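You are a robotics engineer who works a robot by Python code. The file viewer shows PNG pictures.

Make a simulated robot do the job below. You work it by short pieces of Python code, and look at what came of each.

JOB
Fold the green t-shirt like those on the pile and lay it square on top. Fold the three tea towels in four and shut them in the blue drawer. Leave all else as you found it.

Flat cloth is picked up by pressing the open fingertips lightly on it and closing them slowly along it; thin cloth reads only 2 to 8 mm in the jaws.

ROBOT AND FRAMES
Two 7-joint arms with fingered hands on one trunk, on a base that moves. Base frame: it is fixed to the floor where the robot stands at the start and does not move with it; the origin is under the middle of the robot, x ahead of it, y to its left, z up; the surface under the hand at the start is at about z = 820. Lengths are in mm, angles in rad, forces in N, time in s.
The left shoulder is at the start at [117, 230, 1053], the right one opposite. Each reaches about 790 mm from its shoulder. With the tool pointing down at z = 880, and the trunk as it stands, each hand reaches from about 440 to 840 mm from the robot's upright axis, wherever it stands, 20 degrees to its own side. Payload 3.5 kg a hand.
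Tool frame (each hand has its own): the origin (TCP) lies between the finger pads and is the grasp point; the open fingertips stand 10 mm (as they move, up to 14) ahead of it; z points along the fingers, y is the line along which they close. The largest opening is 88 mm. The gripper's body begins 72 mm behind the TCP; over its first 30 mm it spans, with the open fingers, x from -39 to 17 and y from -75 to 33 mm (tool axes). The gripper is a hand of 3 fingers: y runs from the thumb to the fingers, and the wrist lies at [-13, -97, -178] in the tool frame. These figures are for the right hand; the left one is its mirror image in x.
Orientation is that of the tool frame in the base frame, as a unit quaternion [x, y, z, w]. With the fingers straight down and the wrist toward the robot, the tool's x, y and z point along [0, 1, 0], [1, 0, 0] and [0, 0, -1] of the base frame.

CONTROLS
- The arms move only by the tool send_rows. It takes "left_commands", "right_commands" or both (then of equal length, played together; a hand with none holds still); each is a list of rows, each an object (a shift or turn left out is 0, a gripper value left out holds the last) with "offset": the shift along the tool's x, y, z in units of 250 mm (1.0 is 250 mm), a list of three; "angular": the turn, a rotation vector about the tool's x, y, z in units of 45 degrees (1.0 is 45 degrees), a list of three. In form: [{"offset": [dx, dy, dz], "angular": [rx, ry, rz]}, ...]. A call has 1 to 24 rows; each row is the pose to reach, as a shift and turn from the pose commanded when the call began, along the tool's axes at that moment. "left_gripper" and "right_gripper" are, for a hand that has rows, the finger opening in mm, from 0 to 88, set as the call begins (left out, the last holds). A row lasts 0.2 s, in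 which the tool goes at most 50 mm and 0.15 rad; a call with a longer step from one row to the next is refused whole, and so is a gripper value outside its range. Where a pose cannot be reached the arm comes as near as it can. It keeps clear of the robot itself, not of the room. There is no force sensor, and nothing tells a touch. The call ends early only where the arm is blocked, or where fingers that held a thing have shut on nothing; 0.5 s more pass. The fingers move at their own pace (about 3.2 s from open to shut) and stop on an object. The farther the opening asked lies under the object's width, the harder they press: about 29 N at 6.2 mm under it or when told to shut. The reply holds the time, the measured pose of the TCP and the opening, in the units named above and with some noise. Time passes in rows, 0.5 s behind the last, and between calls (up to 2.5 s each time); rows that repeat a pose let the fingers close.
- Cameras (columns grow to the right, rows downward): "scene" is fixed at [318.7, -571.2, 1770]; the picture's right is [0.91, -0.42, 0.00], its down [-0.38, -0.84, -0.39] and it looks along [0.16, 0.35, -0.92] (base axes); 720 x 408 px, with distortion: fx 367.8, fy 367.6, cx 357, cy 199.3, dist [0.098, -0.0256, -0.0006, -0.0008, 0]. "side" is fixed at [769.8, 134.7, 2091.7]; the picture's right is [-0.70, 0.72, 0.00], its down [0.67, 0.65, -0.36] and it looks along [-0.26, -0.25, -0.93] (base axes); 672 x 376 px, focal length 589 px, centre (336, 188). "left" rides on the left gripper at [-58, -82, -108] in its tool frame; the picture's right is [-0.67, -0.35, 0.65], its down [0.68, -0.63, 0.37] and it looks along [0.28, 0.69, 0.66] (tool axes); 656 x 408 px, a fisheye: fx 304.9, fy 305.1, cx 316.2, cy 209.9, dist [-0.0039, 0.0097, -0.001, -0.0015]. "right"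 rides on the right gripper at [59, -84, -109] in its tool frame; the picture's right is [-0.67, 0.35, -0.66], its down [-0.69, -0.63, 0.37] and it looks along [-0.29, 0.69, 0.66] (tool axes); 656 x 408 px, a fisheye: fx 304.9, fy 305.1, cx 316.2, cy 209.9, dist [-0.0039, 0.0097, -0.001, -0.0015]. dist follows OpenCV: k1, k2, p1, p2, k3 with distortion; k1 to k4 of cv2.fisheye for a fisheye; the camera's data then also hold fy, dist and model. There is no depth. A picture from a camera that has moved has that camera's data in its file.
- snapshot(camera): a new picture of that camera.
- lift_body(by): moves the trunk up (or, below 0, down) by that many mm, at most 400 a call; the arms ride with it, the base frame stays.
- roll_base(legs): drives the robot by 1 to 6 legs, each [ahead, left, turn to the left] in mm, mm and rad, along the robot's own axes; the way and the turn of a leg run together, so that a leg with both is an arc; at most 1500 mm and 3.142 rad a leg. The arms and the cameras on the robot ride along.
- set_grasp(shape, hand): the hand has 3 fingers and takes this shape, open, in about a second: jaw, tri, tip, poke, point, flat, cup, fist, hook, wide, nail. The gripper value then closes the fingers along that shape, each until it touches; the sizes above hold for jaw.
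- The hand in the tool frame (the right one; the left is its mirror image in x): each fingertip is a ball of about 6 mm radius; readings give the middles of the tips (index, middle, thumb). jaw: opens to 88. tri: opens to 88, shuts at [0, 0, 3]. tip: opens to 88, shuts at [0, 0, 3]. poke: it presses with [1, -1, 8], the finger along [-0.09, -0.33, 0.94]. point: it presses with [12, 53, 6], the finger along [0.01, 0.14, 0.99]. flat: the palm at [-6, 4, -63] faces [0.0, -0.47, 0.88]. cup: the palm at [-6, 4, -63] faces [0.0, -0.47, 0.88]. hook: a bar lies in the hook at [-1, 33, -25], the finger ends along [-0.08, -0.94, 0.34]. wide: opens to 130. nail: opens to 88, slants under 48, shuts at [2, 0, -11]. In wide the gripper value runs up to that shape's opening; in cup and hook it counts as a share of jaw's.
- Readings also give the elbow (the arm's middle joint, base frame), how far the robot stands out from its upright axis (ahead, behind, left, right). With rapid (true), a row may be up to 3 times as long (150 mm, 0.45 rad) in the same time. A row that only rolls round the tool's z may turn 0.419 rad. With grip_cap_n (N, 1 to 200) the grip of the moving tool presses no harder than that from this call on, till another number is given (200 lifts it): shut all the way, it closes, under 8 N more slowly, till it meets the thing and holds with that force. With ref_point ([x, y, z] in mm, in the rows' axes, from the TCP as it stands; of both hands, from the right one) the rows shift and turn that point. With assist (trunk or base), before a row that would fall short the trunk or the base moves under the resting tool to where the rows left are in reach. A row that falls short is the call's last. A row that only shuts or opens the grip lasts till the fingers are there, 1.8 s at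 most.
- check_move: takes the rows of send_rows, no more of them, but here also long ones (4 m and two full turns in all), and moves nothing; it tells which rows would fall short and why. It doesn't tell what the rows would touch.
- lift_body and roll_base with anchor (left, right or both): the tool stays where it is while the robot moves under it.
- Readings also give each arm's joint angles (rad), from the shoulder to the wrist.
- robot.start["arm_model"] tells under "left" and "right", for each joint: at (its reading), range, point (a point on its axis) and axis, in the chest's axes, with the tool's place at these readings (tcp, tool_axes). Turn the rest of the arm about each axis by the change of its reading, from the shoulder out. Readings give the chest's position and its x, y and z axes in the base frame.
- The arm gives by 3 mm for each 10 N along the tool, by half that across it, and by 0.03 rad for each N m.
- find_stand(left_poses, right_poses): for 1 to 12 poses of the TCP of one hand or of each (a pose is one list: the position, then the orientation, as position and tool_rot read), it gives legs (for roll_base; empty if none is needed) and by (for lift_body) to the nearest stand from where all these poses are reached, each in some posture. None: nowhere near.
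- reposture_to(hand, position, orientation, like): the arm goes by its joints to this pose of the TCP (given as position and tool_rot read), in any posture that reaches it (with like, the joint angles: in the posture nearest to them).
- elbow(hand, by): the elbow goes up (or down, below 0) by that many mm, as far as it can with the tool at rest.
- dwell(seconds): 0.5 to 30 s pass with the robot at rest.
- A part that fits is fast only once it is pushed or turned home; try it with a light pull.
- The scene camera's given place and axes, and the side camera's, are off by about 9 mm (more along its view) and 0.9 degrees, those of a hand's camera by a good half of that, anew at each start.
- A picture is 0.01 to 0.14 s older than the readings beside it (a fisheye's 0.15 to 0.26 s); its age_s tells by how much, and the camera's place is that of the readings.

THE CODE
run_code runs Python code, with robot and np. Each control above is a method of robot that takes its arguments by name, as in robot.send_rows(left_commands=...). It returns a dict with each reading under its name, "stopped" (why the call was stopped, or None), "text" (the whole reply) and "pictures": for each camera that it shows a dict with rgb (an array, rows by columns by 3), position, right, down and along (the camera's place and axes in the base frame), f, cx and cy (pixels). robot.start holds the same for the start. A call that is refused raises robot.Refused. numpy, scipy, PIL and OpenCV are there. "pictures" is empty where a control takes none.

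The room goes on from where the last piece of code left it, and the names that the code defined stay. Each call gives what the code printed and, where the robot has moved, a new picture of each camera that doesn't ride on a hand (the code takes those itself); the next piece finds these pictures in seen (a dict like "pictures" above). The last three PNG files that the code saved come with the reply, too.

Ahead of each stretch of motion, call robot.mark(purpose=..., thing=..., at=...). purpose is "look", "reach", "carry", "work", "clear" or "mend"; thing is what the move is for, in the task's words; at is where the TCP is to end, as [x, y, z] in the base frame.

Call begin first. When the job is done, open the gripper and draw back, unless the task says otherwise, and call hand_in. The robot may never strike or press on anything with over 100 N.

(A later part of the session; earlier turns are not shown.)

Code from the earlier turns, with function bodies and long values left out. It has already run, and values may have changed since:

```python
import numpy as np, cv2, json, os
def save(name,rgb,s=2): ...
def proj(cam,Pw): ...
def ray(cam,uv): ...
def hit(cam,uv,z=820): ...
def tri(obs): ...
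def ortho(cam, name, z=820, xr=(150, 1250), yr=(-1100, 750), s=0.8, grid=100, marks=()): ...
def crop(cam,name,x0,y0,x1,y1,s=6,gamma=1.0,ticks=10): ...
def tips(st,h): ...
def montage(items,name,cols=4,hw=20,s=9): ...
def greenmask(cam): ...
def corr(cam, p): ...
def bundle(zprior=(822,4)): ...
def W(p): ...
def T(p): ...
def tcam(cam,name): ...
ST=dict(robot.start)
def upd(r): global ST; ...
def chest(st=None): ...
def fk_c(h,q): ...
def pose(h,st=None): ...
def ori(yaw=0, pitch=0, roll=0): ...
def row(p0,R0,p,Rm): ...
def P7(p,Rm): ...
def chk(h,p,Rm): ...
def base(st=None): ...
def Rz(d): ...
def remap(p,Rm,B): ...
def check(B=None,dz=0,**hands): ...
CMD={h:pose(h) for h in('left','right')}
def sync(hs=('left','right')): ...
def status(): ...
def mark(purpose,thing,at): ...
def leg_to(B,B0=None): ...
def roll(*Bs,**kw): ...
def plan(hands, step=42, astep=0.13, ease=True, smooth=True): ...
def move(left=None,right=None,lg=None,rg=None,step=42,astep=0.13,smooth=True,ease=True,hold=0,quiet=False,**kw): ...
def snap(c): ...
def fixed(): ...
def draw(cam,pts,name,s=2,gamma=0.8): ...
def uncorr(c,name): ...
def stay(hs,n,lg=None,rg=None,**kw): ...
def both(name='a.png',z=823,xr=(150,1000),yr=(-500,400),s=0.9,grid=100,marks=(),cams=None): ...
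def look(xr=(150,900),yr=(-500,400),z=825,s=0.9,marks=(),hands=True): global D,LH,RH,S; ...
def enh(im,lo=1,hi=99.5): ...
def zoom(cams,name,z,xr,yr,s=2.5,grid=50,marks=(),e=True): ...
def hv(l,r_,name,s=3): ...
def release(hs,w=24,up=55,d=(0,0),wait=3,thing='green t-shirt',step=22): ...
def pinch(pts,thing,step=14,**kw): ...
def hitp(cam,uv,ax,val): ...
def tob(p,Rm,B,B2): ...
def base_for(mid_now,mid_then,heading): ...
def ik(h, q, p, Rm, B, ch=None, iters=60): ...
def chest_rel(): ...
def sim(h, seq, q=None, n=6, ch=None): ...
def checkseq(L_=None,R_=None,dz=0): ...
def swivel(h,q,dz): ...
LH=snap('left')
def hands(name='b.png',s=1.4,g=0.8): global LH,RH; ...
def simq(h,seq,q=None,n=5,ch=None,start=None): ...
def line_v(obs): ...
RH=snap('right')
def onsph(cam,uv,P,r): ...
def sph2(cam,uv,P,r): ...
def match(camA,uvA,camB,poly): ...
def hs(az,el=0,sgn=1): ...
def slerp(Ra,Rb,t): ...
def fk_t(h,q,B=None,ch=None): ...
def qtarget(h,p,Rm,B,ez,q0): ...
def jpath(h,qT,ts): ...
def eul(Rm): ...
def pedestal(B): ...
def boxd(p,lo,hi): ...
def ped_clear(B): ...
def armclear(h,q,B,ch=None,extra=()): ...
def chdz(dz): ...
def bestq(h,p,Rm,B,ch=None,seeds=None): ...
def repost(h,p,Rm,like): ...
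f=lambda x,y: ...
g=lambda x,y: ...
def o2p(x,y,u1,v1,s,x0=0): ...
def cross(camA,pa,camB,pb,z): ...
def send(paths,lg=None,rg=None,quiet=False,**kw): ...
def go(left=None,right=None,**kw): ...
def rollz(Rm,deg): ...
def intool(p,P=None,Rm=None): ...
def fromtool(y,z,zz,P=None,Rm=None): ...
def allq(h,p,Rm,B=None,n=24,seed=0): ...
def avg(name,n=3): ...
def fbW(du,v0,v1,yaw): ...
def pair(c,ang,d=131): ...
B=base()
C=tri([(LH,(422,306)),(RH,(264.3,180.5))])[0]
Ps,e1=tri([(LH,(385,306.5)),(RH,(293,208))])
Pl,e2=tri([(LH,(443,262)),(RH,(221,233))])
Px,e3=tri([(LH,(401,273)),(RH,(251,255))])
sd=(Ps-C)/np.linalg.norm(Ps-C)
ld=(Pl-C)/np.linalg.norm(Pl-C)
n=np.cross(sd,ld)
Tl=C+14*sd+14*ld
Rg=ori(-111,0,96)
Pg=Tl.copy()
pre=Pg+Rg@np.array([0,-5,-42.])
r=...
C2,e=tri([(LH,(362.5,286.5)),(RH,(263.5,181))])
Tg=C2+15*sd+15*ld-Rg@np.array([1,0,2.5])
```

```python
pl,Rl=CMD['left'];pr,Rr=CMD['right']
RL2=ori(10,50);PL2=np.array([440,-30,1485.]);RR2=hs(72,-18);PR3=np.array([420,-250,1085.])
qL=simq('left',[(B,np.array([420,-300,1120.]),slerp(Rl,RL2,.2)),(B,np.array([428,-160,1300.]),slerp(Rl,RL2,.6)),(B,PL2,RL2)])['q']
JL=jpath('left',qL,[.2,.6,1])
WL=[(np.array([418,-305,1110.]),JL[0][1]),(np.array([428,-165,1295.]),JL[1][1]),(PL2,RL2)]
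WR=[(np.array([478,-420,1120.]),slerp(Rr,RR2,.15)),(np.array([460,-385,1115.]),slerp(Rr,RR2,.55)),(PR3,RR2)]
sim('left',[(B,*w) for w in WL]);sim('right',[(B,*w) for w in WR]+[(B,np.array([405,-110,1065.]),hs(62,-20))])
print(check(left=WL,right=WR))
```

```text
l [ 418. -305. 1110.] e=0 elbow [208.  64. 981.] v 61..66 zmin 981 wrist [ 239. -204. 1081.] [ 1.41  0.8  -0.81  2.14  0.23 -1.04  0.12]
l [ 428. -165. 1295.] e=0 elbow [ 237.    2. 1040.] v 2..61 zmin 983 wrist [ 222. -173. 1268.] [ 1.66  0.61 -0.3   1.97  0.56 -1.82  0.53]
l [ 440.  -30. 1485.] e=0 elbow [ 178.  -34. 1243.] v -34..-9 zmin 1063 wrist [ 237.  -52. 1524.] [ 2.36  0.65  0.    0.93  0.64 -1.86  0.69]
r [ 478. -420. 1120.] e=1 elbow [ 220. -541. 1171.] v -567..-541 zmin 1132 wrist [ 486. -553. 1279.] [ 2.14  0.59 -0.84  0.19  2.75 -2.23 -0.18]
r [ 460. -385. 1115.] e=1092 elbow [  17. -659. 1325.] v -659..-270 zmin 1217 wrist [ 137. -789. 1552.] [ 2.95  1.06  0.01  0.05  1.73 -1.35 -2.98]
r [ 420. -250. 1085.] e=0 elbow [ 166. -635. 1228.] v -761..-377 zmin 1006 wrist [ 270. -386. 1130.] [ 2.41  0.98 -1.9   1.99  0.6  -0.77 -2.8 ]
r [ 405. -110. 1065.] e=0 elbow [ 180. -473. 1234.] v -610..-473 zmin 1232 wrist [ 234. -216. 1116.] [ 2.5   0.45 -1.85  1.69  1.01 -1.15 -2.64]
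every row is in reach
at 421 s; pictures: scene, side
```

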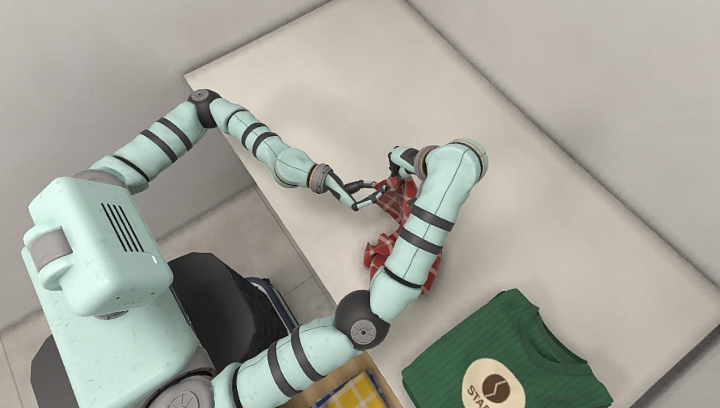

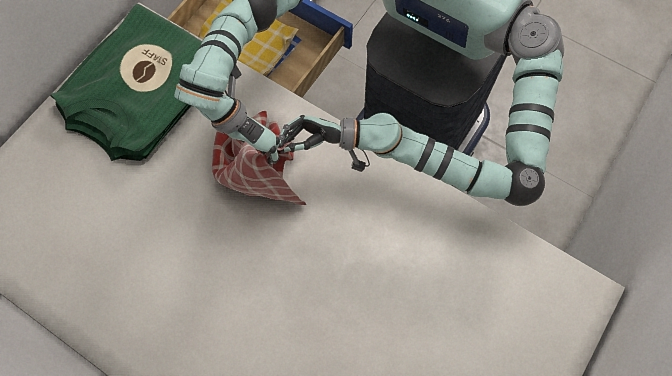

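```python
qR,e,el=qtarget('right',PR3,RR2,B,1030,np.array([1.6,.4,-.8,1.9,.6,-1.5,2.5]));print(qR.round(2),e,el.round())
JR=jpath('right',qR,[.15,.35,.65,1])
for p,R_ in JR: print(p.round(),eul(R_))
JL=jpath('left',qL,[.12,.35,.67,1])
WL=[(np.array([415,-335,1070.]),JL[0][1]),(np.array([420,-255,1175.]),JL[1][1]),(np.array([430,-140,1330.]),JL[2][1]),(PL2,RL2)]
WR=[(np.array([468,-415,1095.]),JR[0][1]),(np.array([466,-425,1105.]),JR[1][1]),(np.array([448,-370,1100.]),JR[2][1]),(PR3,RR2)]
sim('left',[(B,*w) for w in WL]);sim('right',[(B,*w) for w in WR]+[(B,np.array([405,-110,1065.]),hs(62,-20))])
print(check(left=WL,right=WR))
```

```text
[ 1.59  0.82 -0.84  1.98  0.93 -1.25  2.72] 0.0005739222231389984 [ 218. -651. 1031.]
[ 464. -375. 1043.] [68. -7.  5.]
[ 472. -357. 1023.] [37. -7.  6.]
[ 480. -312. 1026.] [-0.  5. 25.]
[ 420. -250. 1085.] [-18.   0.  72.]
l [ 415. -335. 1070.] e=0 elbow [207.  65. 976.] v 60..65 zmin 976 wrist [ 251. -209. 1049.] [ 1.4   0.8  -0.91  2.09  0.14 -0.83  0.03]
l [ 420. -255. 1175.] e=0 elbow [218.  42. 982.] v 42..65 zmin 975 wrist [ 224. -201. 1136.] [ 1.44  0.71 -0.61  2.16  0.34 -1.4   0.27]
l [ 430. -140. 1330.] e=0 elbow [ 241.  -18. 1062.] v -18..35 zmin 989 wrist [ 224. -159. 1311.] [ 1.74  0.56 -0.19  1.86  0.58 -1.89  0.55]
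l [ 440.  -30. 1485.] e=0 elbow [ 179.  -38. 1242.] v -39..-26 zmin 1085 wrist [ 237.  -52. 1523.] [ 2.36  0.63  0.04  0.93  0.6  -1.86  0.67]
r [ 468. -415. 1095.] e=0 elbow [ 221. -578. 1155.] v -578..-571 zmin 1131 wrist [ 464. -497. 1286.] [ 2.07  0.71 -0.97  0.67  2.56 -2.1   0.12]
r [ 466. -425. 1105.] e=0 elbow [ 204. -628. 1164.] v -628..-590 zmin 1155 wrist [ 423. -496. 1295.] [ 2.08  0.89 -1.09  1.02  2.36 -1.83  0.65]
r [ 448. -370. 1100.] e=0 elbow [ 177. -681. 1166.] v -681..-643 zmin 1160 wrist [ 334. -456. 1251.] [ 2.07  1.09 -1.21  1.63  1.85 -1.34  1.61]
r [ 420. -250. 1085.] e=0 elbow [ 209. -664. 1088.] v -688..-664 zmin 1088 wrist [ 270. -386. 1130.] [ 1.78  0.94 -1.1   1.99  0.89 -1.1   2.89]
r [ 405. -110. 1065.] e=0 elbow [ 237. -483. 1010.] v -639..-483 zmin 1010 wrist [ 234. -216. 1116.] [ 1.7   0.27 -0.9   1.68  0.76 -1.7   2.98]
every row is in reach
at 421 s; pictures: scene, side
```

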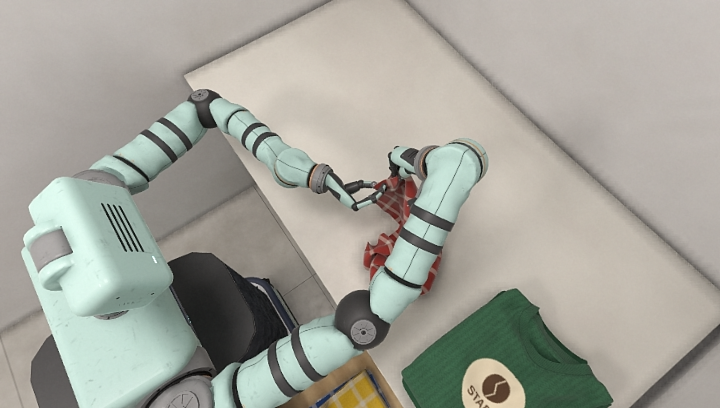

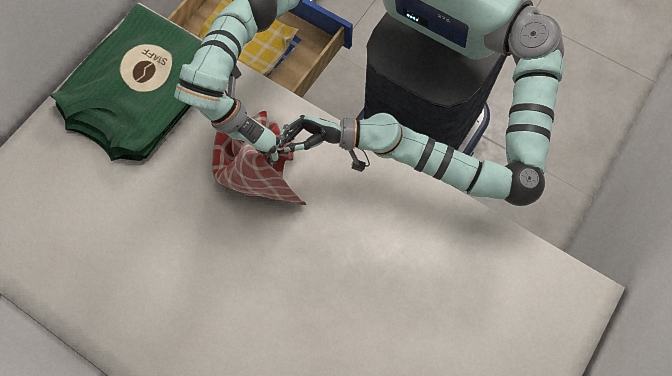

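```python
RR2=rollz(hs(72,-18),-12);WR[3]=(PR3,RR2)
mark('clear','red tea towel',pr+[2,-4,12])
send({'right':[(pr+d,Rr) for d in np.array([(0,0,0),(0,0,0),(0,0,2),(1,-2,6),(2,-4,14)],float)]},rg=33,quiet=True)
mark('carry','red tea towel',PL2)
go(left=WL,right=WR,step=34,astep=0.14)
S,D=avg('scene',2),avg('side',2);hands()
```

```text
rows 20
t=427.8 base=[-1.751e+02 -2.997e+02 -2.000e-01] stopped=None
 l p=[ 438.6  -30.9 1485.6] err=[-1.4 -0.9  0.6] rot_err=0.005 w=0.0 elbow=[ 174.  -40. 1248.] q=[ 2.37  0.64  0.04  0.91  0.6  -1.84  0.66]
 r p=[ 419.4 -250.3 1085. ] err=[-0.6 -0.3  0. ] rot_err=0.008 w=33.4 elbow=[ 212. -660. 1027.] q=[ 1.56  0.85 -0.88  1.99  0.74 -1.08  2.58]
at 429 s; pictures: scene, side, b.png
```

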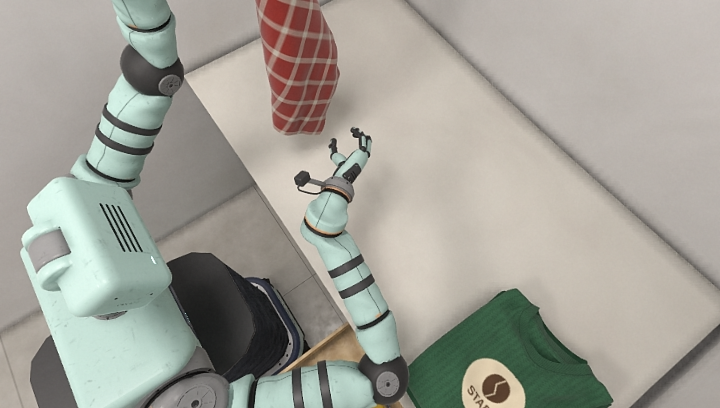

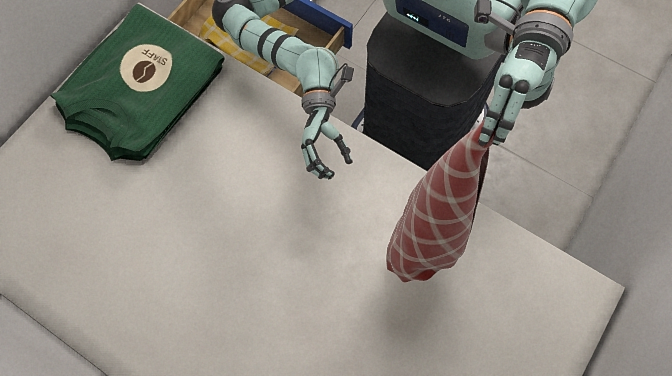

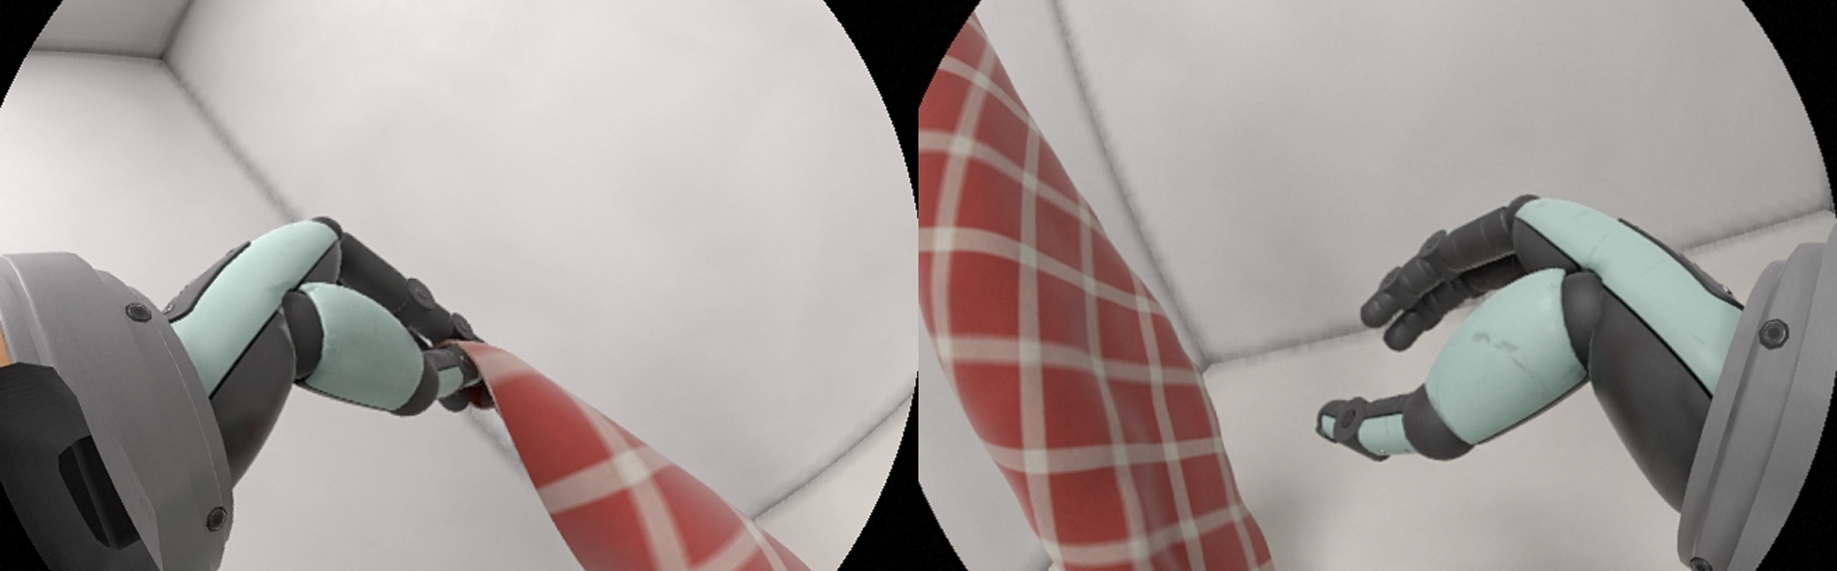

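```python
S,D=avg('scene',4),avg('side',4);hands()
crop(D,'d.png',375,100,510,295,s=6,gamma=0.65)
crop(S,'s.png',245,0,355,145,s=7,gamma=0.65)
crop(LH,'c.png',300,220,620,408,s=5,gamma=0.7);None
```

```text
at 433 s; pictures: d.png, s.png, c.png
```

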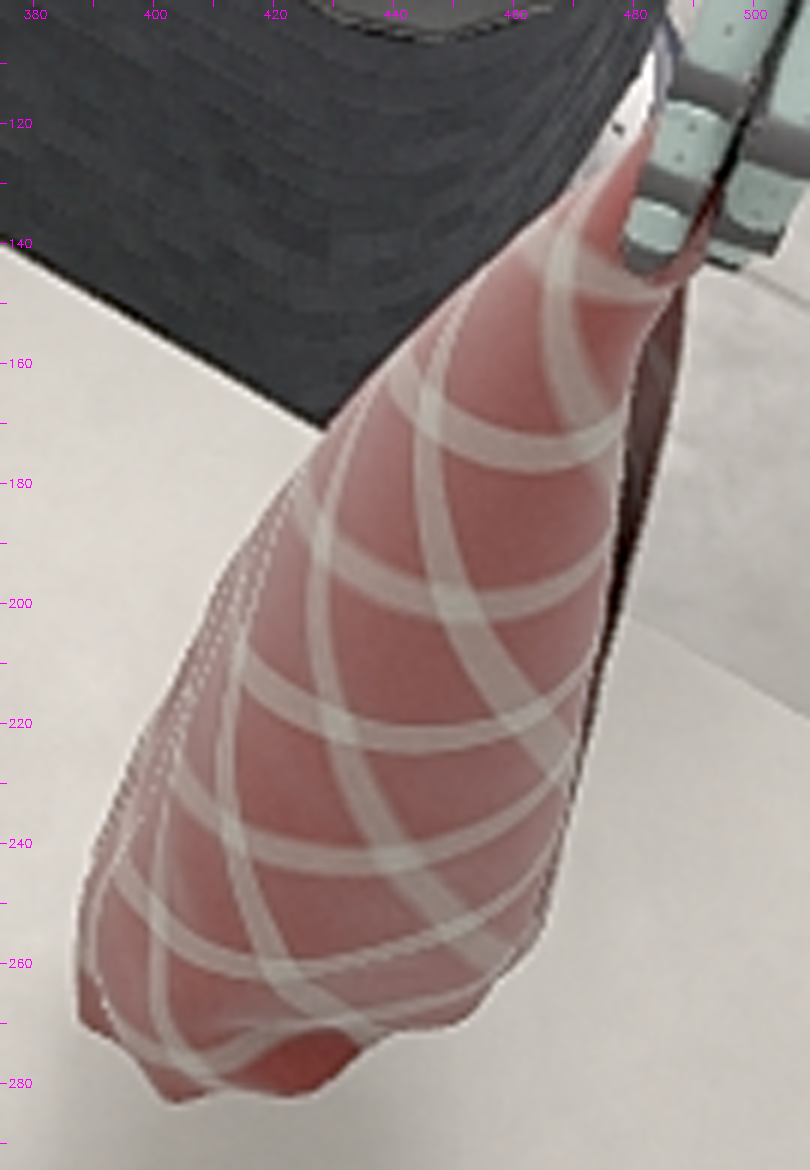

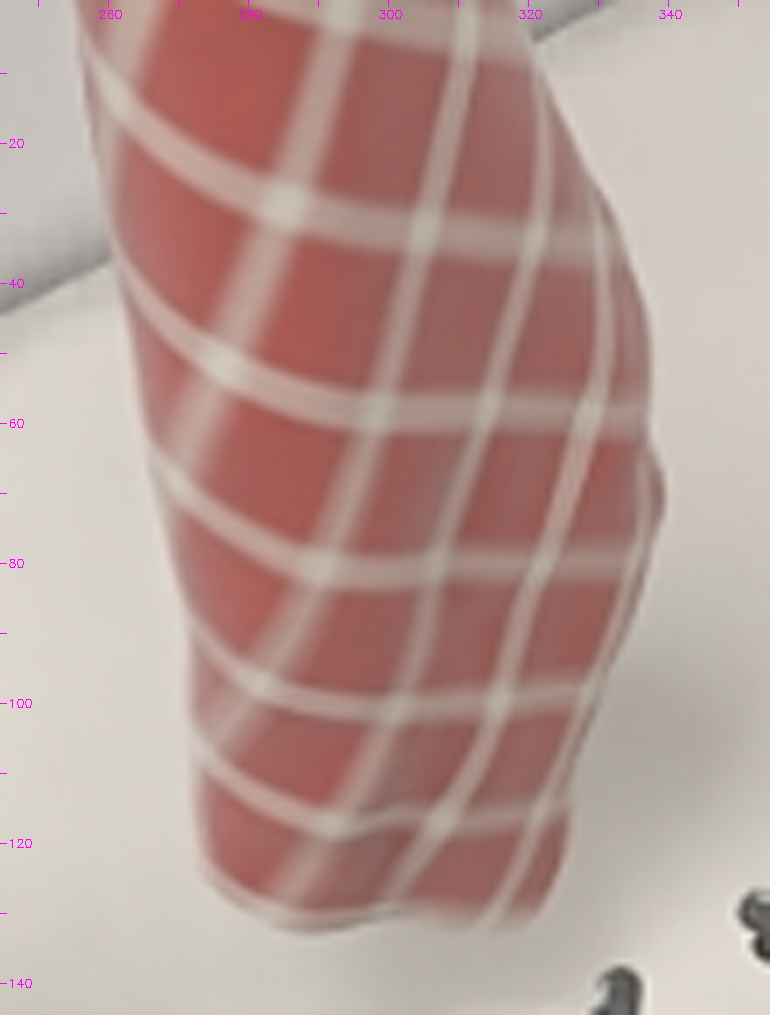

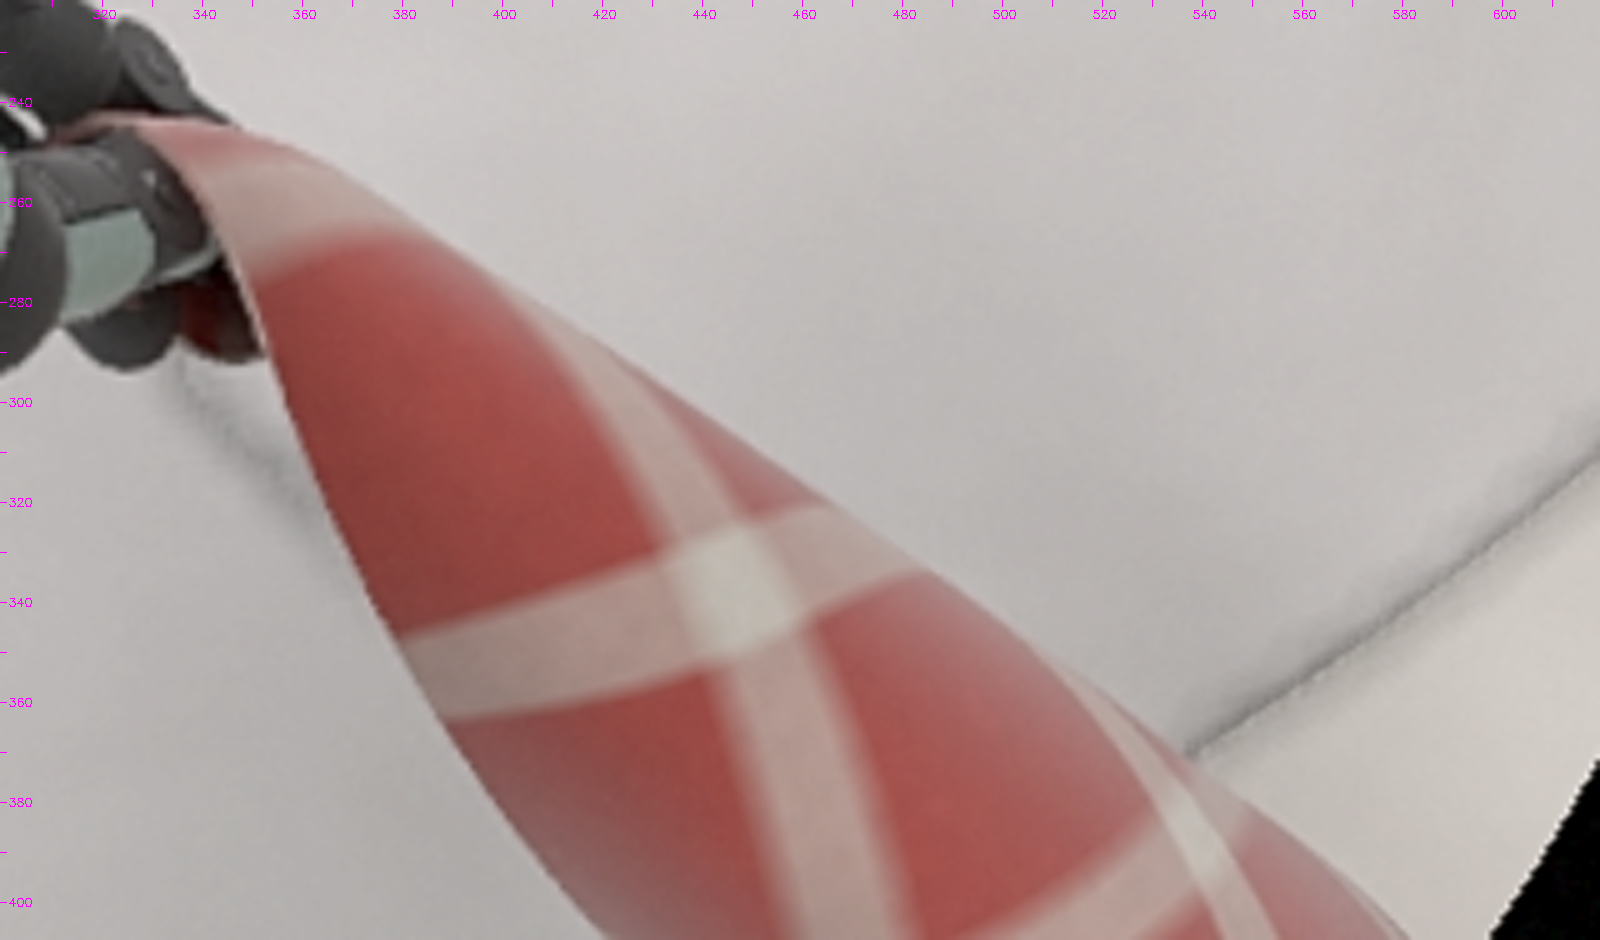

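```python
for P in ((350,-160,1465),(320,-200,1465),(330,-230,1440)):
  for yaw,pitch in ((-70,55),(-100,55),(-130,55),(-130,65),(-150,65)):
    Rm=ori(yaw,pitch);P=np.array(P,float)
    r=simq('left',[(B,(CMD['left'][0]+P)/2,ori((yaw+10)/2,pitch)),(B,P,Rm)])
    print(P,yaw,pitch,'E %.0f M %.2f tv %.1f'%(r['E'],r['M'],r['tv']),r['q'].round(2),fk_t('left',r['q'])[2][3].round())
for P in ((380,-220,1030),(380,-300,1030),(420,-150,1030)):
  for az in (20,40,60,90,110):
    best=None
    for ro in (0,-20,-40):
        Rm=rollz(hs(az,-12),ro);r=simq('right',[(B,np.array(P,float),Rm)],n=8)
        if r['E']<3 and (best is None) and r['M']>0.1: best=(ro,round(r['M'],2),r['q'].round(1).tolist(),fk_t('right',r['q'])[2][3].round().tolist())
    print(P,az,best)
```

```text
[ 350. -160. 1465.] -70 55 E 0 M 0.62 tv 3.2 [ 2.34  0.53  0.68  0.81  1.69 -2.2   0.39] [ 187.  -49. 1233.]
[ 350. -160. 1465.] -100 55 E 46 M 0.03 tv 5.9 [ 2.48  0.61  1.35  0.26  1.45 -2.4   0.17] [ 165.  -19. 1256.]
[ 350. -160. 1465.] -130 55 E 127 M 0.02 tv 7.9 [ 2.39  0.64  1.76  0.05  1.39 -2.47  0.19] [ 183.   -4. 1227.]
[ 350. -160. 1465.] -130 65 E 106 M 0.13 tv 7.8 [ 2.41  0.48  1.92  0.31  1.47 -2.61  0.39] [ 195.  -53. 1221.]
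[ 350. -160. 1465.] -150 65 E 142 M 0.02 tv 8.3 [ 2.32  0.54  2.07  0.05  1.5  -2.52  0.38] [ 205.  -29. 1198.]
[ 320. -200. 1465.] -70 55 E 0 M 0.62 tv 3.1 [ 2.31  0.41  0.65  1.04  1.71 -2.24  0.56] [ 197.  -83. 1218.]
[ 320. -200. 1465.] -100 55 E 18 M 0.08 tv 5.1 [ 2.55  0.63  1.1   0.11  1.59 -2.25  0.07] [ 147.  -21. 1276.]
[ 320. -200. 1465.] -130 55 E 95 M 0.02 tv 8.3 [ 2.45  0.58  1.77  0.05  1.4  -2.47  0.2 ] [ 179.  -26. 1239.]
[ 320. -200. 1465.] -130 65 E 72 M 0.06 tv 7.4 [ 2.42  0.52  1.75  0.09  1.49 -2.41  0.2 ] [ 188.  -40. 1230.]
[ 320. -200. 1465.] -150 65 E 106 M 0.02 tv 8.7 [ 2.39  0.49  2.08  0.05  1.57 -2.57  0.42] [ 200.  -50. 1212.]
[ 330. -230. 1440.] -70 55 E 0 M 0.66 tv 3.1 [ 2.22  0.33  0.62  1.16  1.69 -2.19  0.56] [ 210. -102. 1189.]
[ 330. -230. 1440.] -100 55 E 6 M 0.25 tv 4.9 [ 2.47  0.51  0.98  0.28  1.77 -2.29  0.13] [ 168.  -56. 1258.]
[ 330. -230. 1440.] -130 55 E 86 M 0.02 tv 7.0 [ 2.43  0.52  1.73  0.05  1.42 -2.47  0.14] [ 186.  -41. 1232.]
[ 330. -230. 1440.] -130 65 E 63 M 0.09 tv 7.3 [ 2.43  0.36  1.82  0.32  1.6  -2.63  0.36] [ 193.  -88. 1223.]
[ 330. -230. 1440.] -150 65 E 104 M 0.02 tv 10.0 [ 2.41  0.36  2.18  0.16  2.08 -2.84  0.99] [ 201.  -89. 1209.]
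(380, -220, 1030) 20 None
(380, -220, 1030) 40 (-40, np.float64(0.19), [1.4, 0.5, -1.1, 2.1, 0.1, -1.8, 2.8], [219.0, -570.0, 940.0])
(380, -220, 1030) 60 (-20, np.float64(0.16), [1.4, 0.6, -1.0, 2.1, 0.3, -1.5, 2.8], [211.0, -611.0, 941.0])
(380, -220, 1030) 90 (0, np.float64(0.42), [1.4, 0.8, -0.9, 2.0, 0.8, -0.7, 2.5], [203.0, -668.0, 989.0])
(380, -220, 1030) 110 (0, np.float64(0.48), [2.1, 1.0, -1.9, 1.7, 1.2, 0.3, 2.0], [198.0, -646.0, 1160.0])
(380, -300, 1030) 20 None
(380, -300, 1030) 40 (-40, np.float64(0.23), [1.3, 0.7, -1.0, 2.3, 0.1, -1.7, 2.8], [195.0, -652.0, 939.0])
(380, -300, 1030) 60 (-20, np.float64(0.2), [1.2, 0.9, -0.9, 2.3, 0.3, -1.3, 2.8], [176.0, -691.0, 947.0])
(380, -300, 1030) 90 (0, np.float64(0.43), [1.4, 1.1, -0.9, 2.1, 0.9, -0.5, 2.4], [159.0, -737.0, 1013.0])
(380, -300, 1030) 110 (0, np.float64(0.49), [2.2, 1.1, -2.0, 1.8, 0.9, 0.5, 2.1], [165.0, -690.0, 1177.0])
(420, -150, 1030) 20 None
(420, -150, 1030) 40 (-40, np.float64(0.18), [1.5, 0.3, -1.1, 1.7, 0.0, -1.7, 2.8], [226.0, -505.0, 957.0])
(420, -150, 1030) 60 (-20, np.float64(0.17), [1.5, 0.4, -1.0, 1.8, 0.2, -1.4, 2.8], [226.0, -543.0, 952.0])
(420, -150, 1030) 90 (0, np.float64(0.42), [1.5, 0.6, -1.0, 1.7, 0.7, -0.7, 2.4], [230.0, -595.0, 994.0])
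(420, -150, 1030) 110 (0, np.float64(0.48), [2.2, 0.7, -1.9, 1.4, 1.1, 0.4, 2.1], [221.0, -564.0, 1160.0])
at 433 s; pictures: none, as the robot has not moved
```

```python
RL3=rollz(ori(-68,55),-20);PL3=np.array([355,-120,1460.]);print(RL3.round(2))
sim('left',[(B,PL3,RL3)]);
RR3=rollz(hs(72,-15),-12);PR3=np.array([385,-315,1070.])
sim('right',[(B,PR3,RR3)])
```

```text
[[ 0.8   0.52  0.31]
 [ 0.53 -0.37 -0.76]
 [-0.28  0.77 -0.57]]
l [ 355. -120. 1460.] e=0 elbow [ 191.  -51. 1226.] v -51..-37 zmin 1226 wrist [ 258.   62. 1482.] [ 2.32  0.51  0.74  0.99  1.52 -2.34  0.78]
r [ 385. -315. 1070.] e=0 elbow [ 167. -727. 1009.] v -727..-672 zmin 1009 wrist [ 237. -459. 1086.] [ 1.36  1.07 -0.78  2.23  0.66 -1.01  2.65]
at 433 s; pictures: none, as the robot has not moved
```

```python
RL3=rollz(ori(-66,55),22);PL3=np.array([350,-125,1460.])
sim('left',[(B,PL3,RL3)]);
mark('work','red tea towel',PL3)
go(left=[(PL3,RL3)],right=[(PR3,RR3)],step=22,astep=0.11)
S,D=avg('scene',2),avg('side',2);hands()
```

```text
l [ 350. -125. 1460.] e=0 elbow [ 145.   -2. 1273.] v -29..-2 zmin 1218 wrist [ 315.   77. 1491.] [ 2.5   0.72  0.68  0.33  1.78 -2.24 -0.12]
rows 16
t=436.3 base=[-1.751e+02 -2.997e+02 -2.000e-01] stopped=None
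 l p=[ 349.6 -125.2 1460.8] err=[-0.4 -0.2  0.8] rot_err=0.007 w=0.0 elbow=[ 143.   -5. 1275.] q=[ 2.51  0.72  0.65  0.34  1.79 -2.23 -0.1 ]
 r p=[ 385.  -315.3 1070. ] err=[-0.  -0.3  0. ] rot_err=0.004 w=33.4 elbow=[ 168. -726. 1009.] q=[ 1.37  1.06 -0.78  2.22  0.66 -1.01  2.65]
at 438 s; pictures: scene, side, b.png
```

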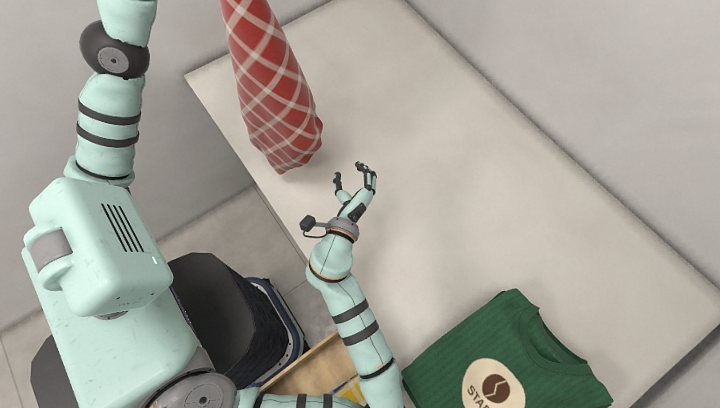

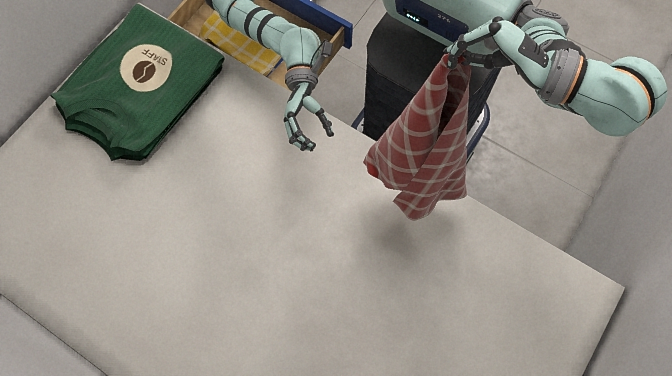

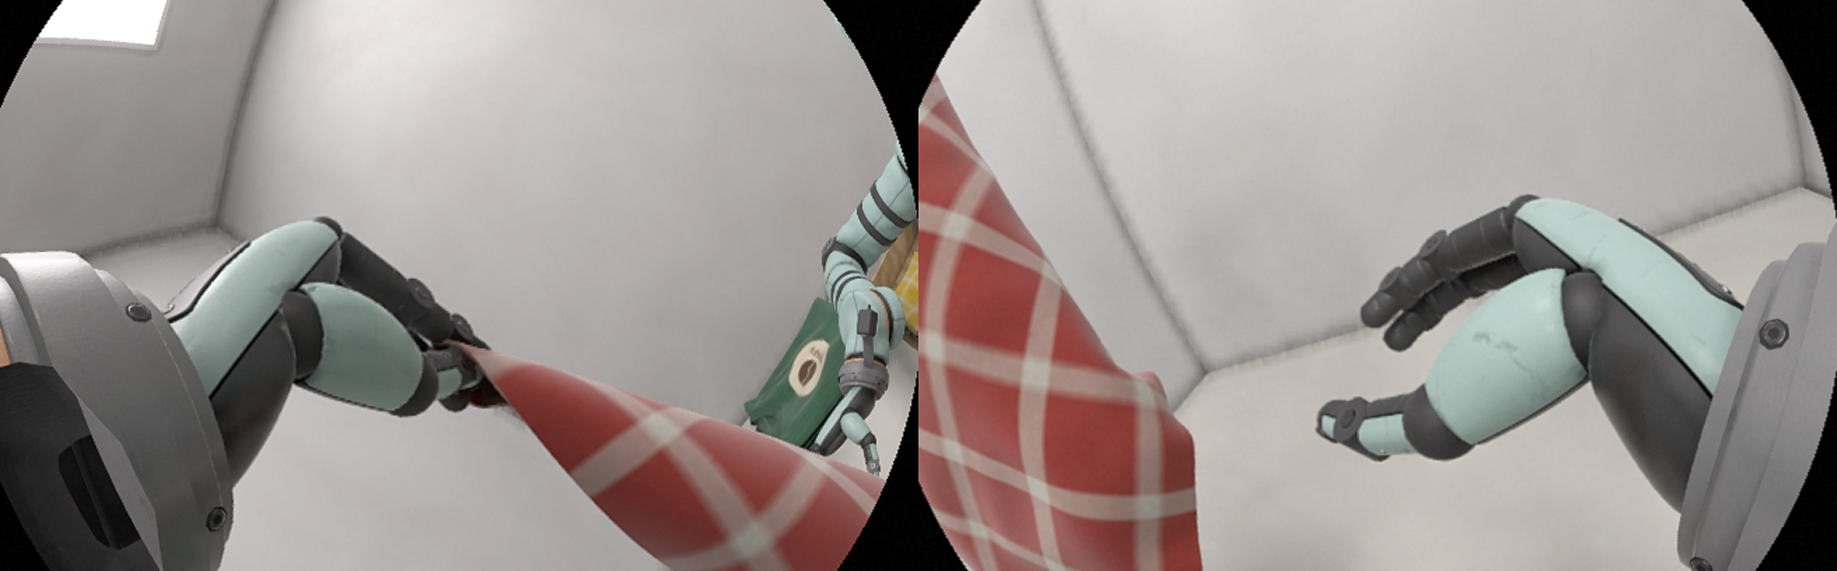

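```python
S,D=avg('scene',4),avg('side',5);hands()
crop(D,'d.png',350,35,490,230,s=7,gamma=0.6)
crop(S,'s.png',225,60,340,185,s=7,gamma=0.65);None
```

```text
at 440 s; pictures: b.png, d.png, s.png
```

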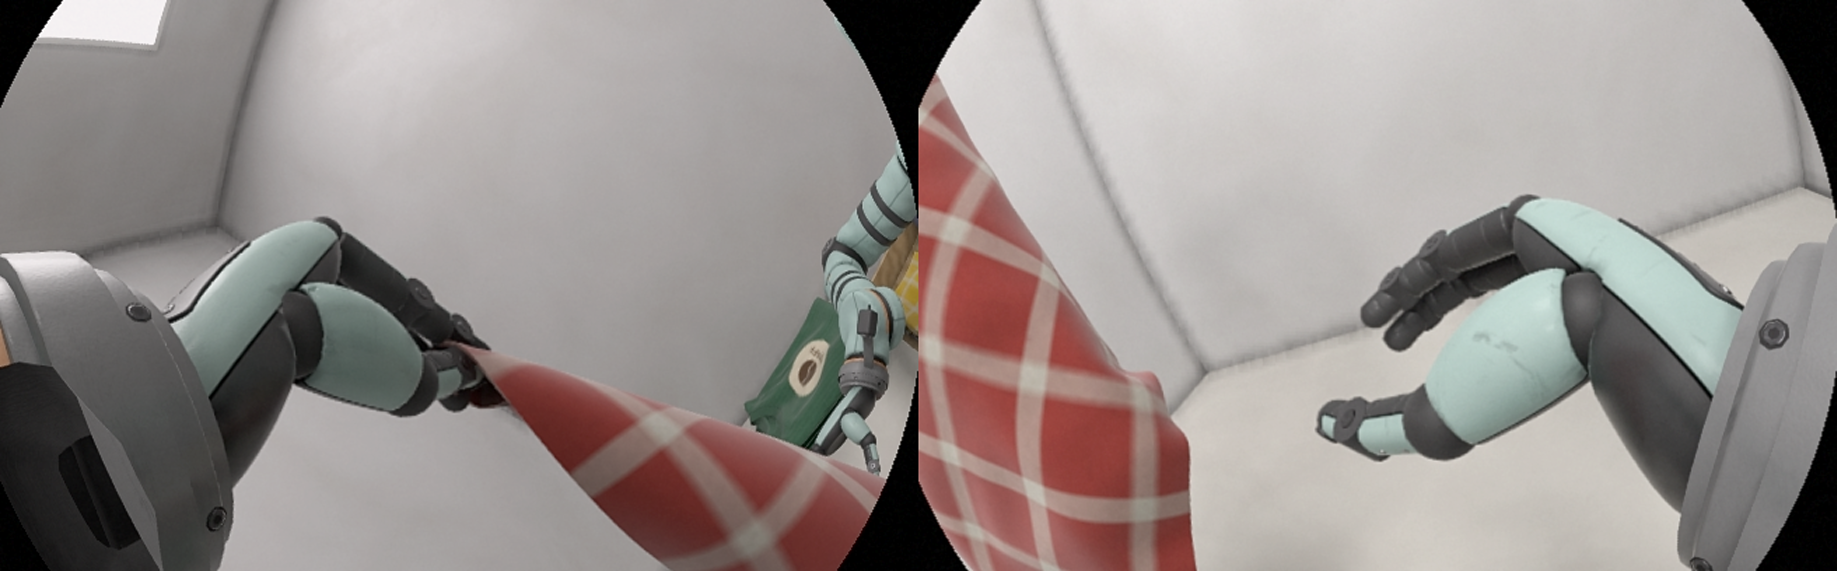

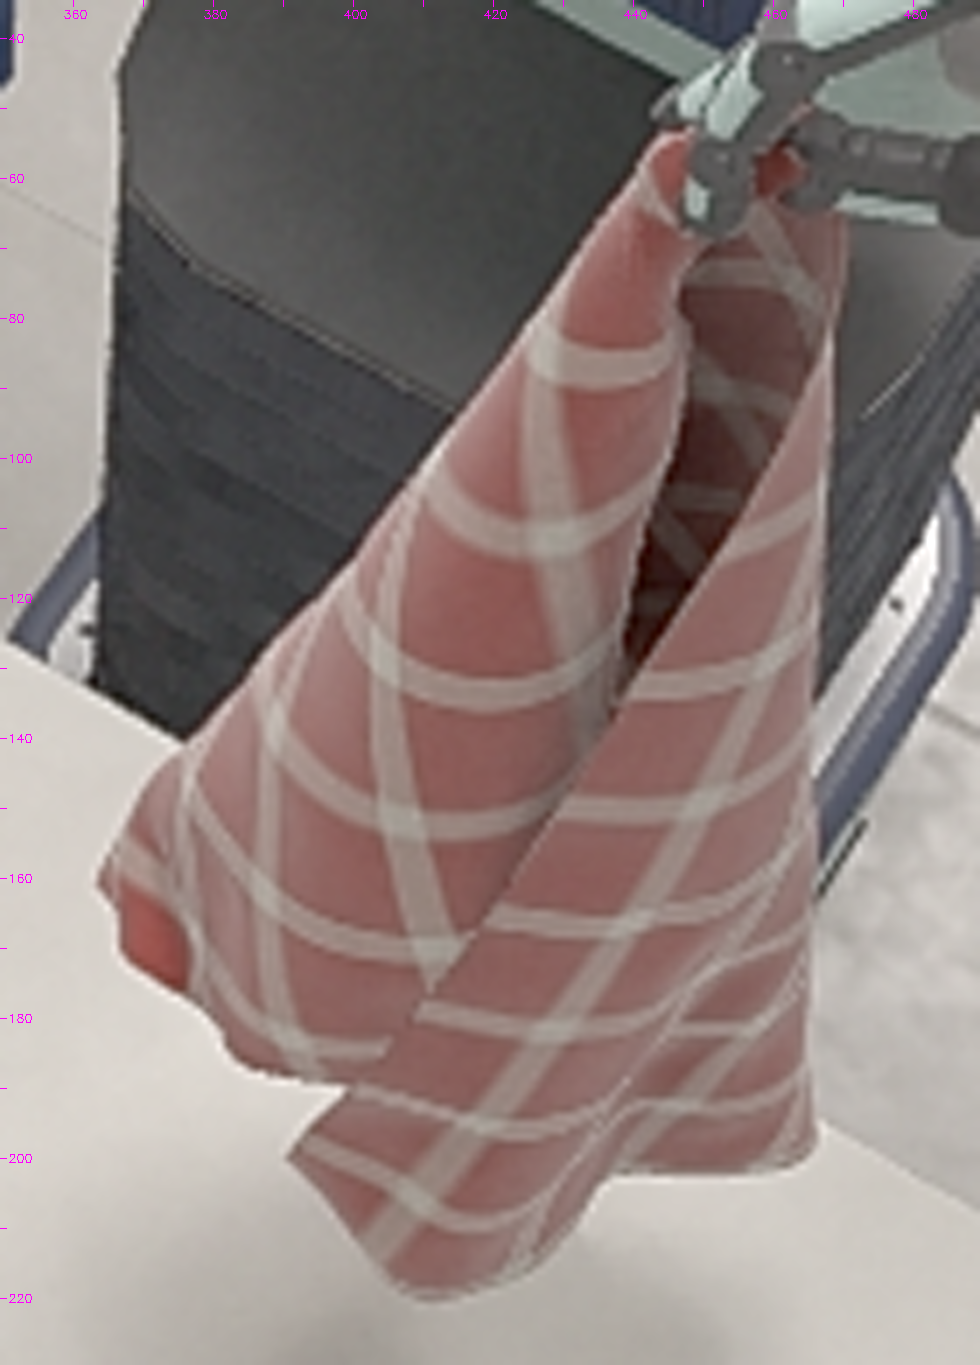

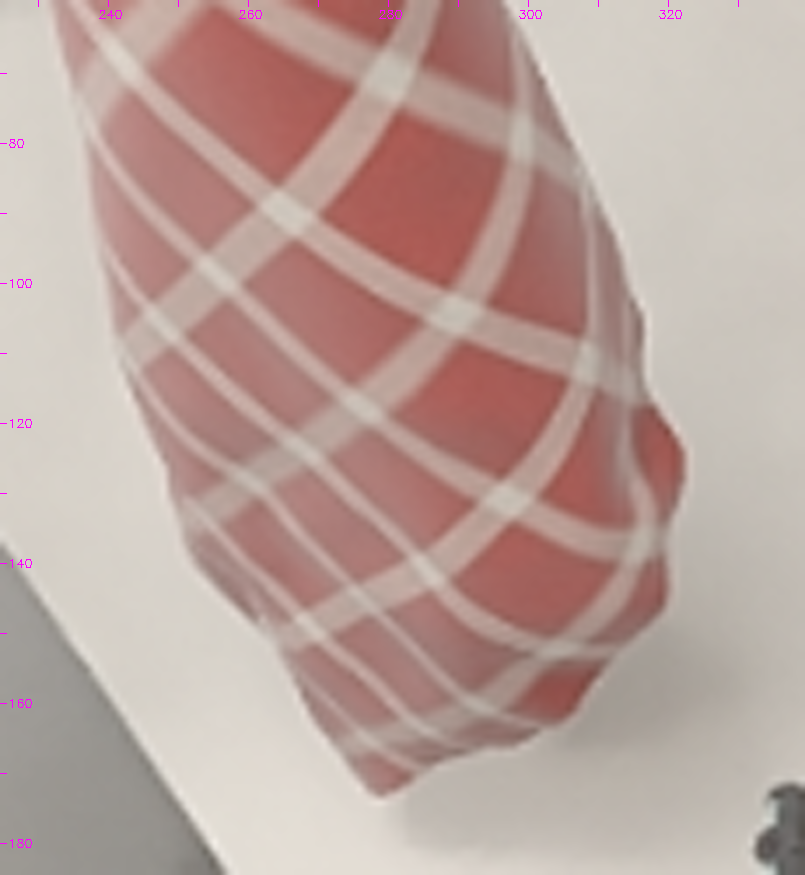

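```python
PLc=pose('left')[0]
for r in (440,455,470):
    p=onsph(D,(391,200),PLc,r);print(r,p.round(),proj(S,p).round(),proj(RH,p).round())
for uv,r in (((394.5,196.5),437),((400,190),390),((410,179),340),((404,214),470),((412,220),472),((424,216),476),((436,202),485),((400,189),360),((385,187),360),((364,160),420)):
    p=onsph(D,uv,PLc,r);print(uv,p.round(),proj(S,p).round(),proj(RH,p).round())
crop(RH,'c.png',100,200,300,408,s=4,gamma=0.7);None
```

```text
440 [ 401. -141. 1024.] [312. 122.] [167. 334.]
455 [ 396. -142. 1008.] [311. 128.] [176. 350.]
470 [ 390. -144.  993.] [310. 133.] [184. 366.]
(394.5, 196.5) [ 392. -138. 1026.] [308. 123.] [160. 339.]
(400, 190) [ 392. -131. 1073.] [303. 108.] [123. 298.]
(410, 179) [ 383. -121. 1123.] [293.  92.] [ 79. 257.]
(404, 214) [ 402. -108.  994.] [306. 120.] [166. 356.]
(412, 220) [403. -88. 993.] [302. 114.] [157. 355.]
(424, 216) [382. -73. 989.] [292. 115.] [141. 372.]
(436, 202) [340. -68. 979.] [277. 124.] [124. 406.]
(400, 189) [ 403. -128. 1105.] [304.  96.] [109. 261.]
(385, 187) [ 415. -152. 1108.] [315. 100.] [130. 245.]
(364, 160) [ 370. -223. 1053.] [318. 148.] [192. 329.]
at 440 s; pictures: c.png
```

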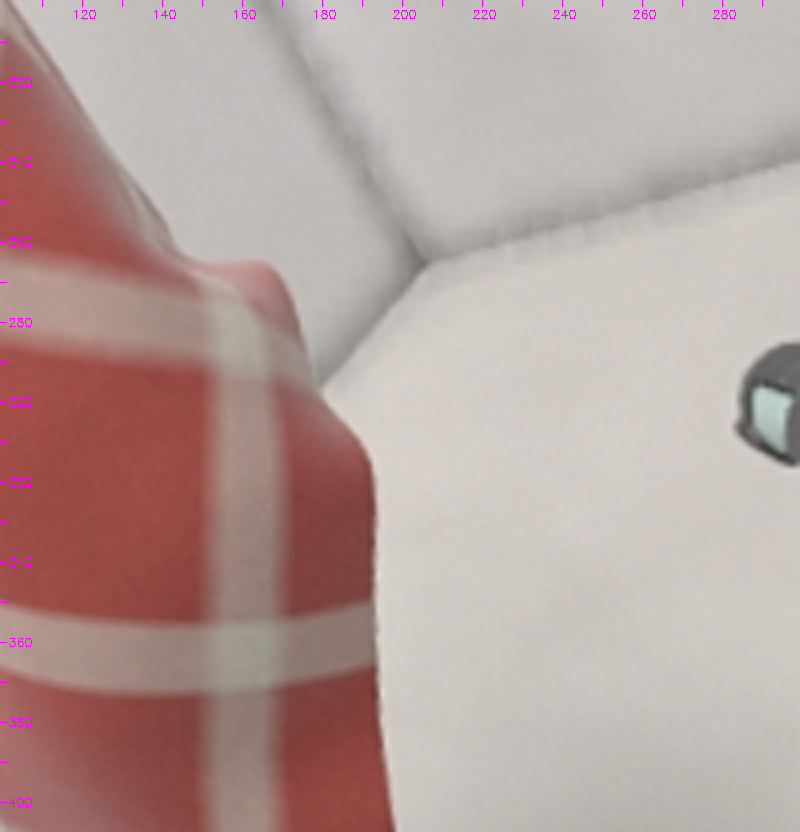

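```python
Sp=[(316,108),(316,116),(322,125),(319,135),(319,145),(311,152),(306,162),(297,166),(287,168),(279,173)]
Dp=[(400,189),(385,187),(381,180),(376,176),(367,170),(367,163),(364,160),(370,150)]
Rp=[(150,265),(168,265),(174,280),(180,297),(192,315),(193,360),(197,405)]
for uv in Rp: print('RH',uv,match(RH,uv,S,Sp),match(RH,uv,D,Dp))
for uv,r in (((306,162),455),((297,166),490),((287,168),525),((279,173),560)):
    d=ray(S,uv);o=np.asarray(S['position'])-PLc;b=o@d;c=o@o-r*r;p=PLc+o+d*(-b+np.sqrt(b*b-c));print(uv,p.round(),proj(D,p).round(),proj(RH,p).round())
```

```text
RH (150, 265) (0.0, array([ 398., -186., 1092.]), array([318., 119.])) (0.0, array([ 378., -214., 1099.]), array([367., 156.]))
RH (168, 265) (1.2, array([ 399., -201., 1087.]), array([322., 125.])) (1.5, array([ 398., -202., 1087.]), array([367., 170.]))
RH (174, 280) (1.0, array([ 403., -193., 1073.]), array([322., 125.])) (1.3, array([ 394., -203., 1077.]), array([367., 170.]))
RH (180, 297) (0.4, array([ 408., -181., 1055.]), array([322., 125.])) (0.7, array([ 390., -205., 1066.]), array([367., 170.]))
RH (192, 315) (1.7, array([ 374., -224., 1060.]), array([319., 145.])) (1.7, array([ 385., -208., 1052.]), array([367., 170.]))
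RH (193, 360) (0.0, array([ 363., -210., 1032.]), array([314., 150.])) (0.0, array([ 373., -193., 1020.]), array([376., 176.]))
RH (197, 405) (0.0, array([ 338., -216., 1015.]), array([306., 161.])) (0.1, array([ 362., -162.,  973.]), array([390., 188.]))
(306, 162) [ 335. -217. 1015.] [375. 156.] [197. 408.]
(297, 166) [ 319. -193.  976.] [388. 163.] [198. 451.]
(287, 168) [ 302. -164.  939.] [403. 171.] [194. 481.]
(279, 173) [ 282. -145.  905.] [413. 174.] [196. 508.]
at 440 s; pictures: none, as the robot has not moved
```

```python
hem=np.array([(403,-128,1108),(415,-152,1108),(399,-201,1087),(378,-222,1060),(360,-213,1032),(336,-216,1015),(319,-193,976),(302,-164,939),(282,-145,905)],float)
hp=np.vstack([hem[i]+(hem[i+1]-hem[i])*t for i in range(len(hem)-1) for t in np.linspace(0,1,6)])
wall=np.vstack([hp+(PLc-hp)*t for t in np.linspace(0,.7,25)])
HP=[((0,-23,3),7),((0,-38,-15),9),((0,-48,-40),13),((0,-35,-70),16),((0,23,3),7),((5,45,-25),12),((5,40,-55),14),((-8,-10,-85),22),((-8,-45,-100),36),((59,-84,-109),24),((30,-70,-108),8),((-10,-70,-140),40),((-13,-97,-178),48)]
def clr(P,Rm): return min((np.linalg.norm(wall-(P+Rm@np.array(p,float)),axis=1).min()-r,i) for i,(p,r) in enumerate(HP))
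Tg=np.array([397,-129,1012.])
for az in (95,105,115,125):
    for el in (-5,10):
        row_=[]
        for ro in (0,-20,-40):
            Rm=rollz(hs(az,el),ro);c=min(clr(Tg-Rm[:,2]*d,Rm) for d in (0,20,40))
            r=simq('right',[(B,np.array([430,-260,1020.]),slerp(CMD['right'][1],Rm,.7)),(B,Tg-Rm[:,2]*45,Rm),(B,Tg,Rm)],n=4)
            row_.append('ro%d c=%.0f(%d) E%.0f M%.2f q6=%.1f ez%.0f'%(ro,c[0],c[1],r['E'],r['M'],r['q'][5],r['zmin']))
        print(az,el,' | '.join(row_))
```

```text
95 -5 ro0 c=-11(8) E0 M0.37 q6=-0.5 ez953 | ro-20 c=1(8) E0 M0.37 q6=-0.3 ez919 | ro-40 c=15(8) E0 M0.37 q6=0.1 ez887
95 10 ro0 c=3(8) E0 M0.37 q6=-0.3 ez884 | ro-20 c=14(8) E0 M0.37 q6=-0.1 ez846 | ro-40 c=23(9) E0 M0.37 q6=0.3 ez819
105 -5 ro0 c=1(8) E0 M0.38 q6=-0.2 ez1002 | ro-20 c=13(8) E0 M0.38 q6=0.1 ez961 | ro-40 c=22(9) E0 M0.39 q6=0.4 ez918
105 10 ro0 c=16(8) E0 M0.38 q6=-0.0 ez934 | ro-20 c=23(9) E0 M0.38 q6=0.2 ez885 | ro-40 c=28(9) E0 M0.38 q6=0.5 ez855
115 -5 ro0 c=13(2) E0 M0.40 q6=0.4 ez1008 | ro-20 c=25(8) E0 M0.40 q6=0.4 ez995 | ro-40 c=33(9) E0 M0.40 q6=0.7 ez952
115 10 ro0 c=24(2) E0 M0.40 q6=0.4 ez994 | ro-20 c=34(9) E0 M0.40 q6=0.5 ez931 | ro-40 c=38(9) E0 M0.40 q6=0.8 ez891
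125 -5 ro0 c=21(9) E0 M0.42 q6=0.8 ez1012 | ro-20 c=28(9) E0 M0.42 q6=0.8 ez1001 | ro-40 c=44(9) E0 M0.42 q6=1.1 ez979
125 10 ro0 c=29(2) E0 M0.42 q6=0.8 ez1003 | ro-20 c=42(2) E0 M0.41 q6=0.8 ez970 | ro-40 c=52(9) E0 M0.41 q6=1.1 ez922
at 440 s; pictures: none, as the robot has not moved
```

```python
Rg=rollz(hs(105,2),-18);Pg=np.array([398,-128,1012.]);pre=Pg-Rg[:,2]*62
W_=[(np.array([425,-262,1025.]),slerp(CMD['right'][1],Rg,.75)),(pre,Rg)]
sim('right',[(B,*w) for w in W_]+[(B,Pg,Rg)]);print(clr(pre,Rg),clr(Pg,Rg),clr(*W_[0]))
mark('reach','red tea towel',Pg)
go(right=W_,step=28)
S,D=avg('scene',2),avg('side',2);hands()
```

```text
r [ 425. -262. 1025.] e=0 elbow [ 186. -686.  964.] v -725..-686 zmin 964 wrist [ 353. -454.  993.] [ 1.32  0.87 -0.92  1.73  0.36  0.02  2.28]
r [ 414. -188. 1010.] e=0 elbow [ 209. -621.  942.] v -676..-621 zmin 942 wrist [ 371. -385.  961.] [ 1.36  0.64 -0.98  1.52  0.27  0.21  2.2 ]
r [ 398. -128. 1012.] e=0 elbow [ 215. -574.  928.] v -614..-574 zmin 928 wrist [ 355. -325.  964.] [ 1.37  0.47 -0.95  1.48  0.27  0.09  2.17]
(np.float64(32.380704020132974), 1) (np.float64(19.022805831115626), 8) (np.float64(54.65888582524891), 0)
rows 8
t=442.3 base=[-1.751e+02 -2.997e+02 -2.000e-01] stopped=None
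 l p=[ 349.5 -124.5 1461.3] err=[-0.5  0.5  1.3] rot_err=0.003 w=0.0 elbow=[ 141.   -5. 1276.] q=[ 2.51  0.72  0.65  0.33  1.79 -2.23 -0.11]
 r p=[ 413.9 -188.4 1009.7] err=[-0.1 -0.6 -0.1] rot_err=0.004 w=33.4 elbow=[ 210. -620.  945.] q=[ 1.37  0.63 -0.98  1.52  0.3   0.2   2.17]
at 442 s; pictures: scene, side, b.png
```

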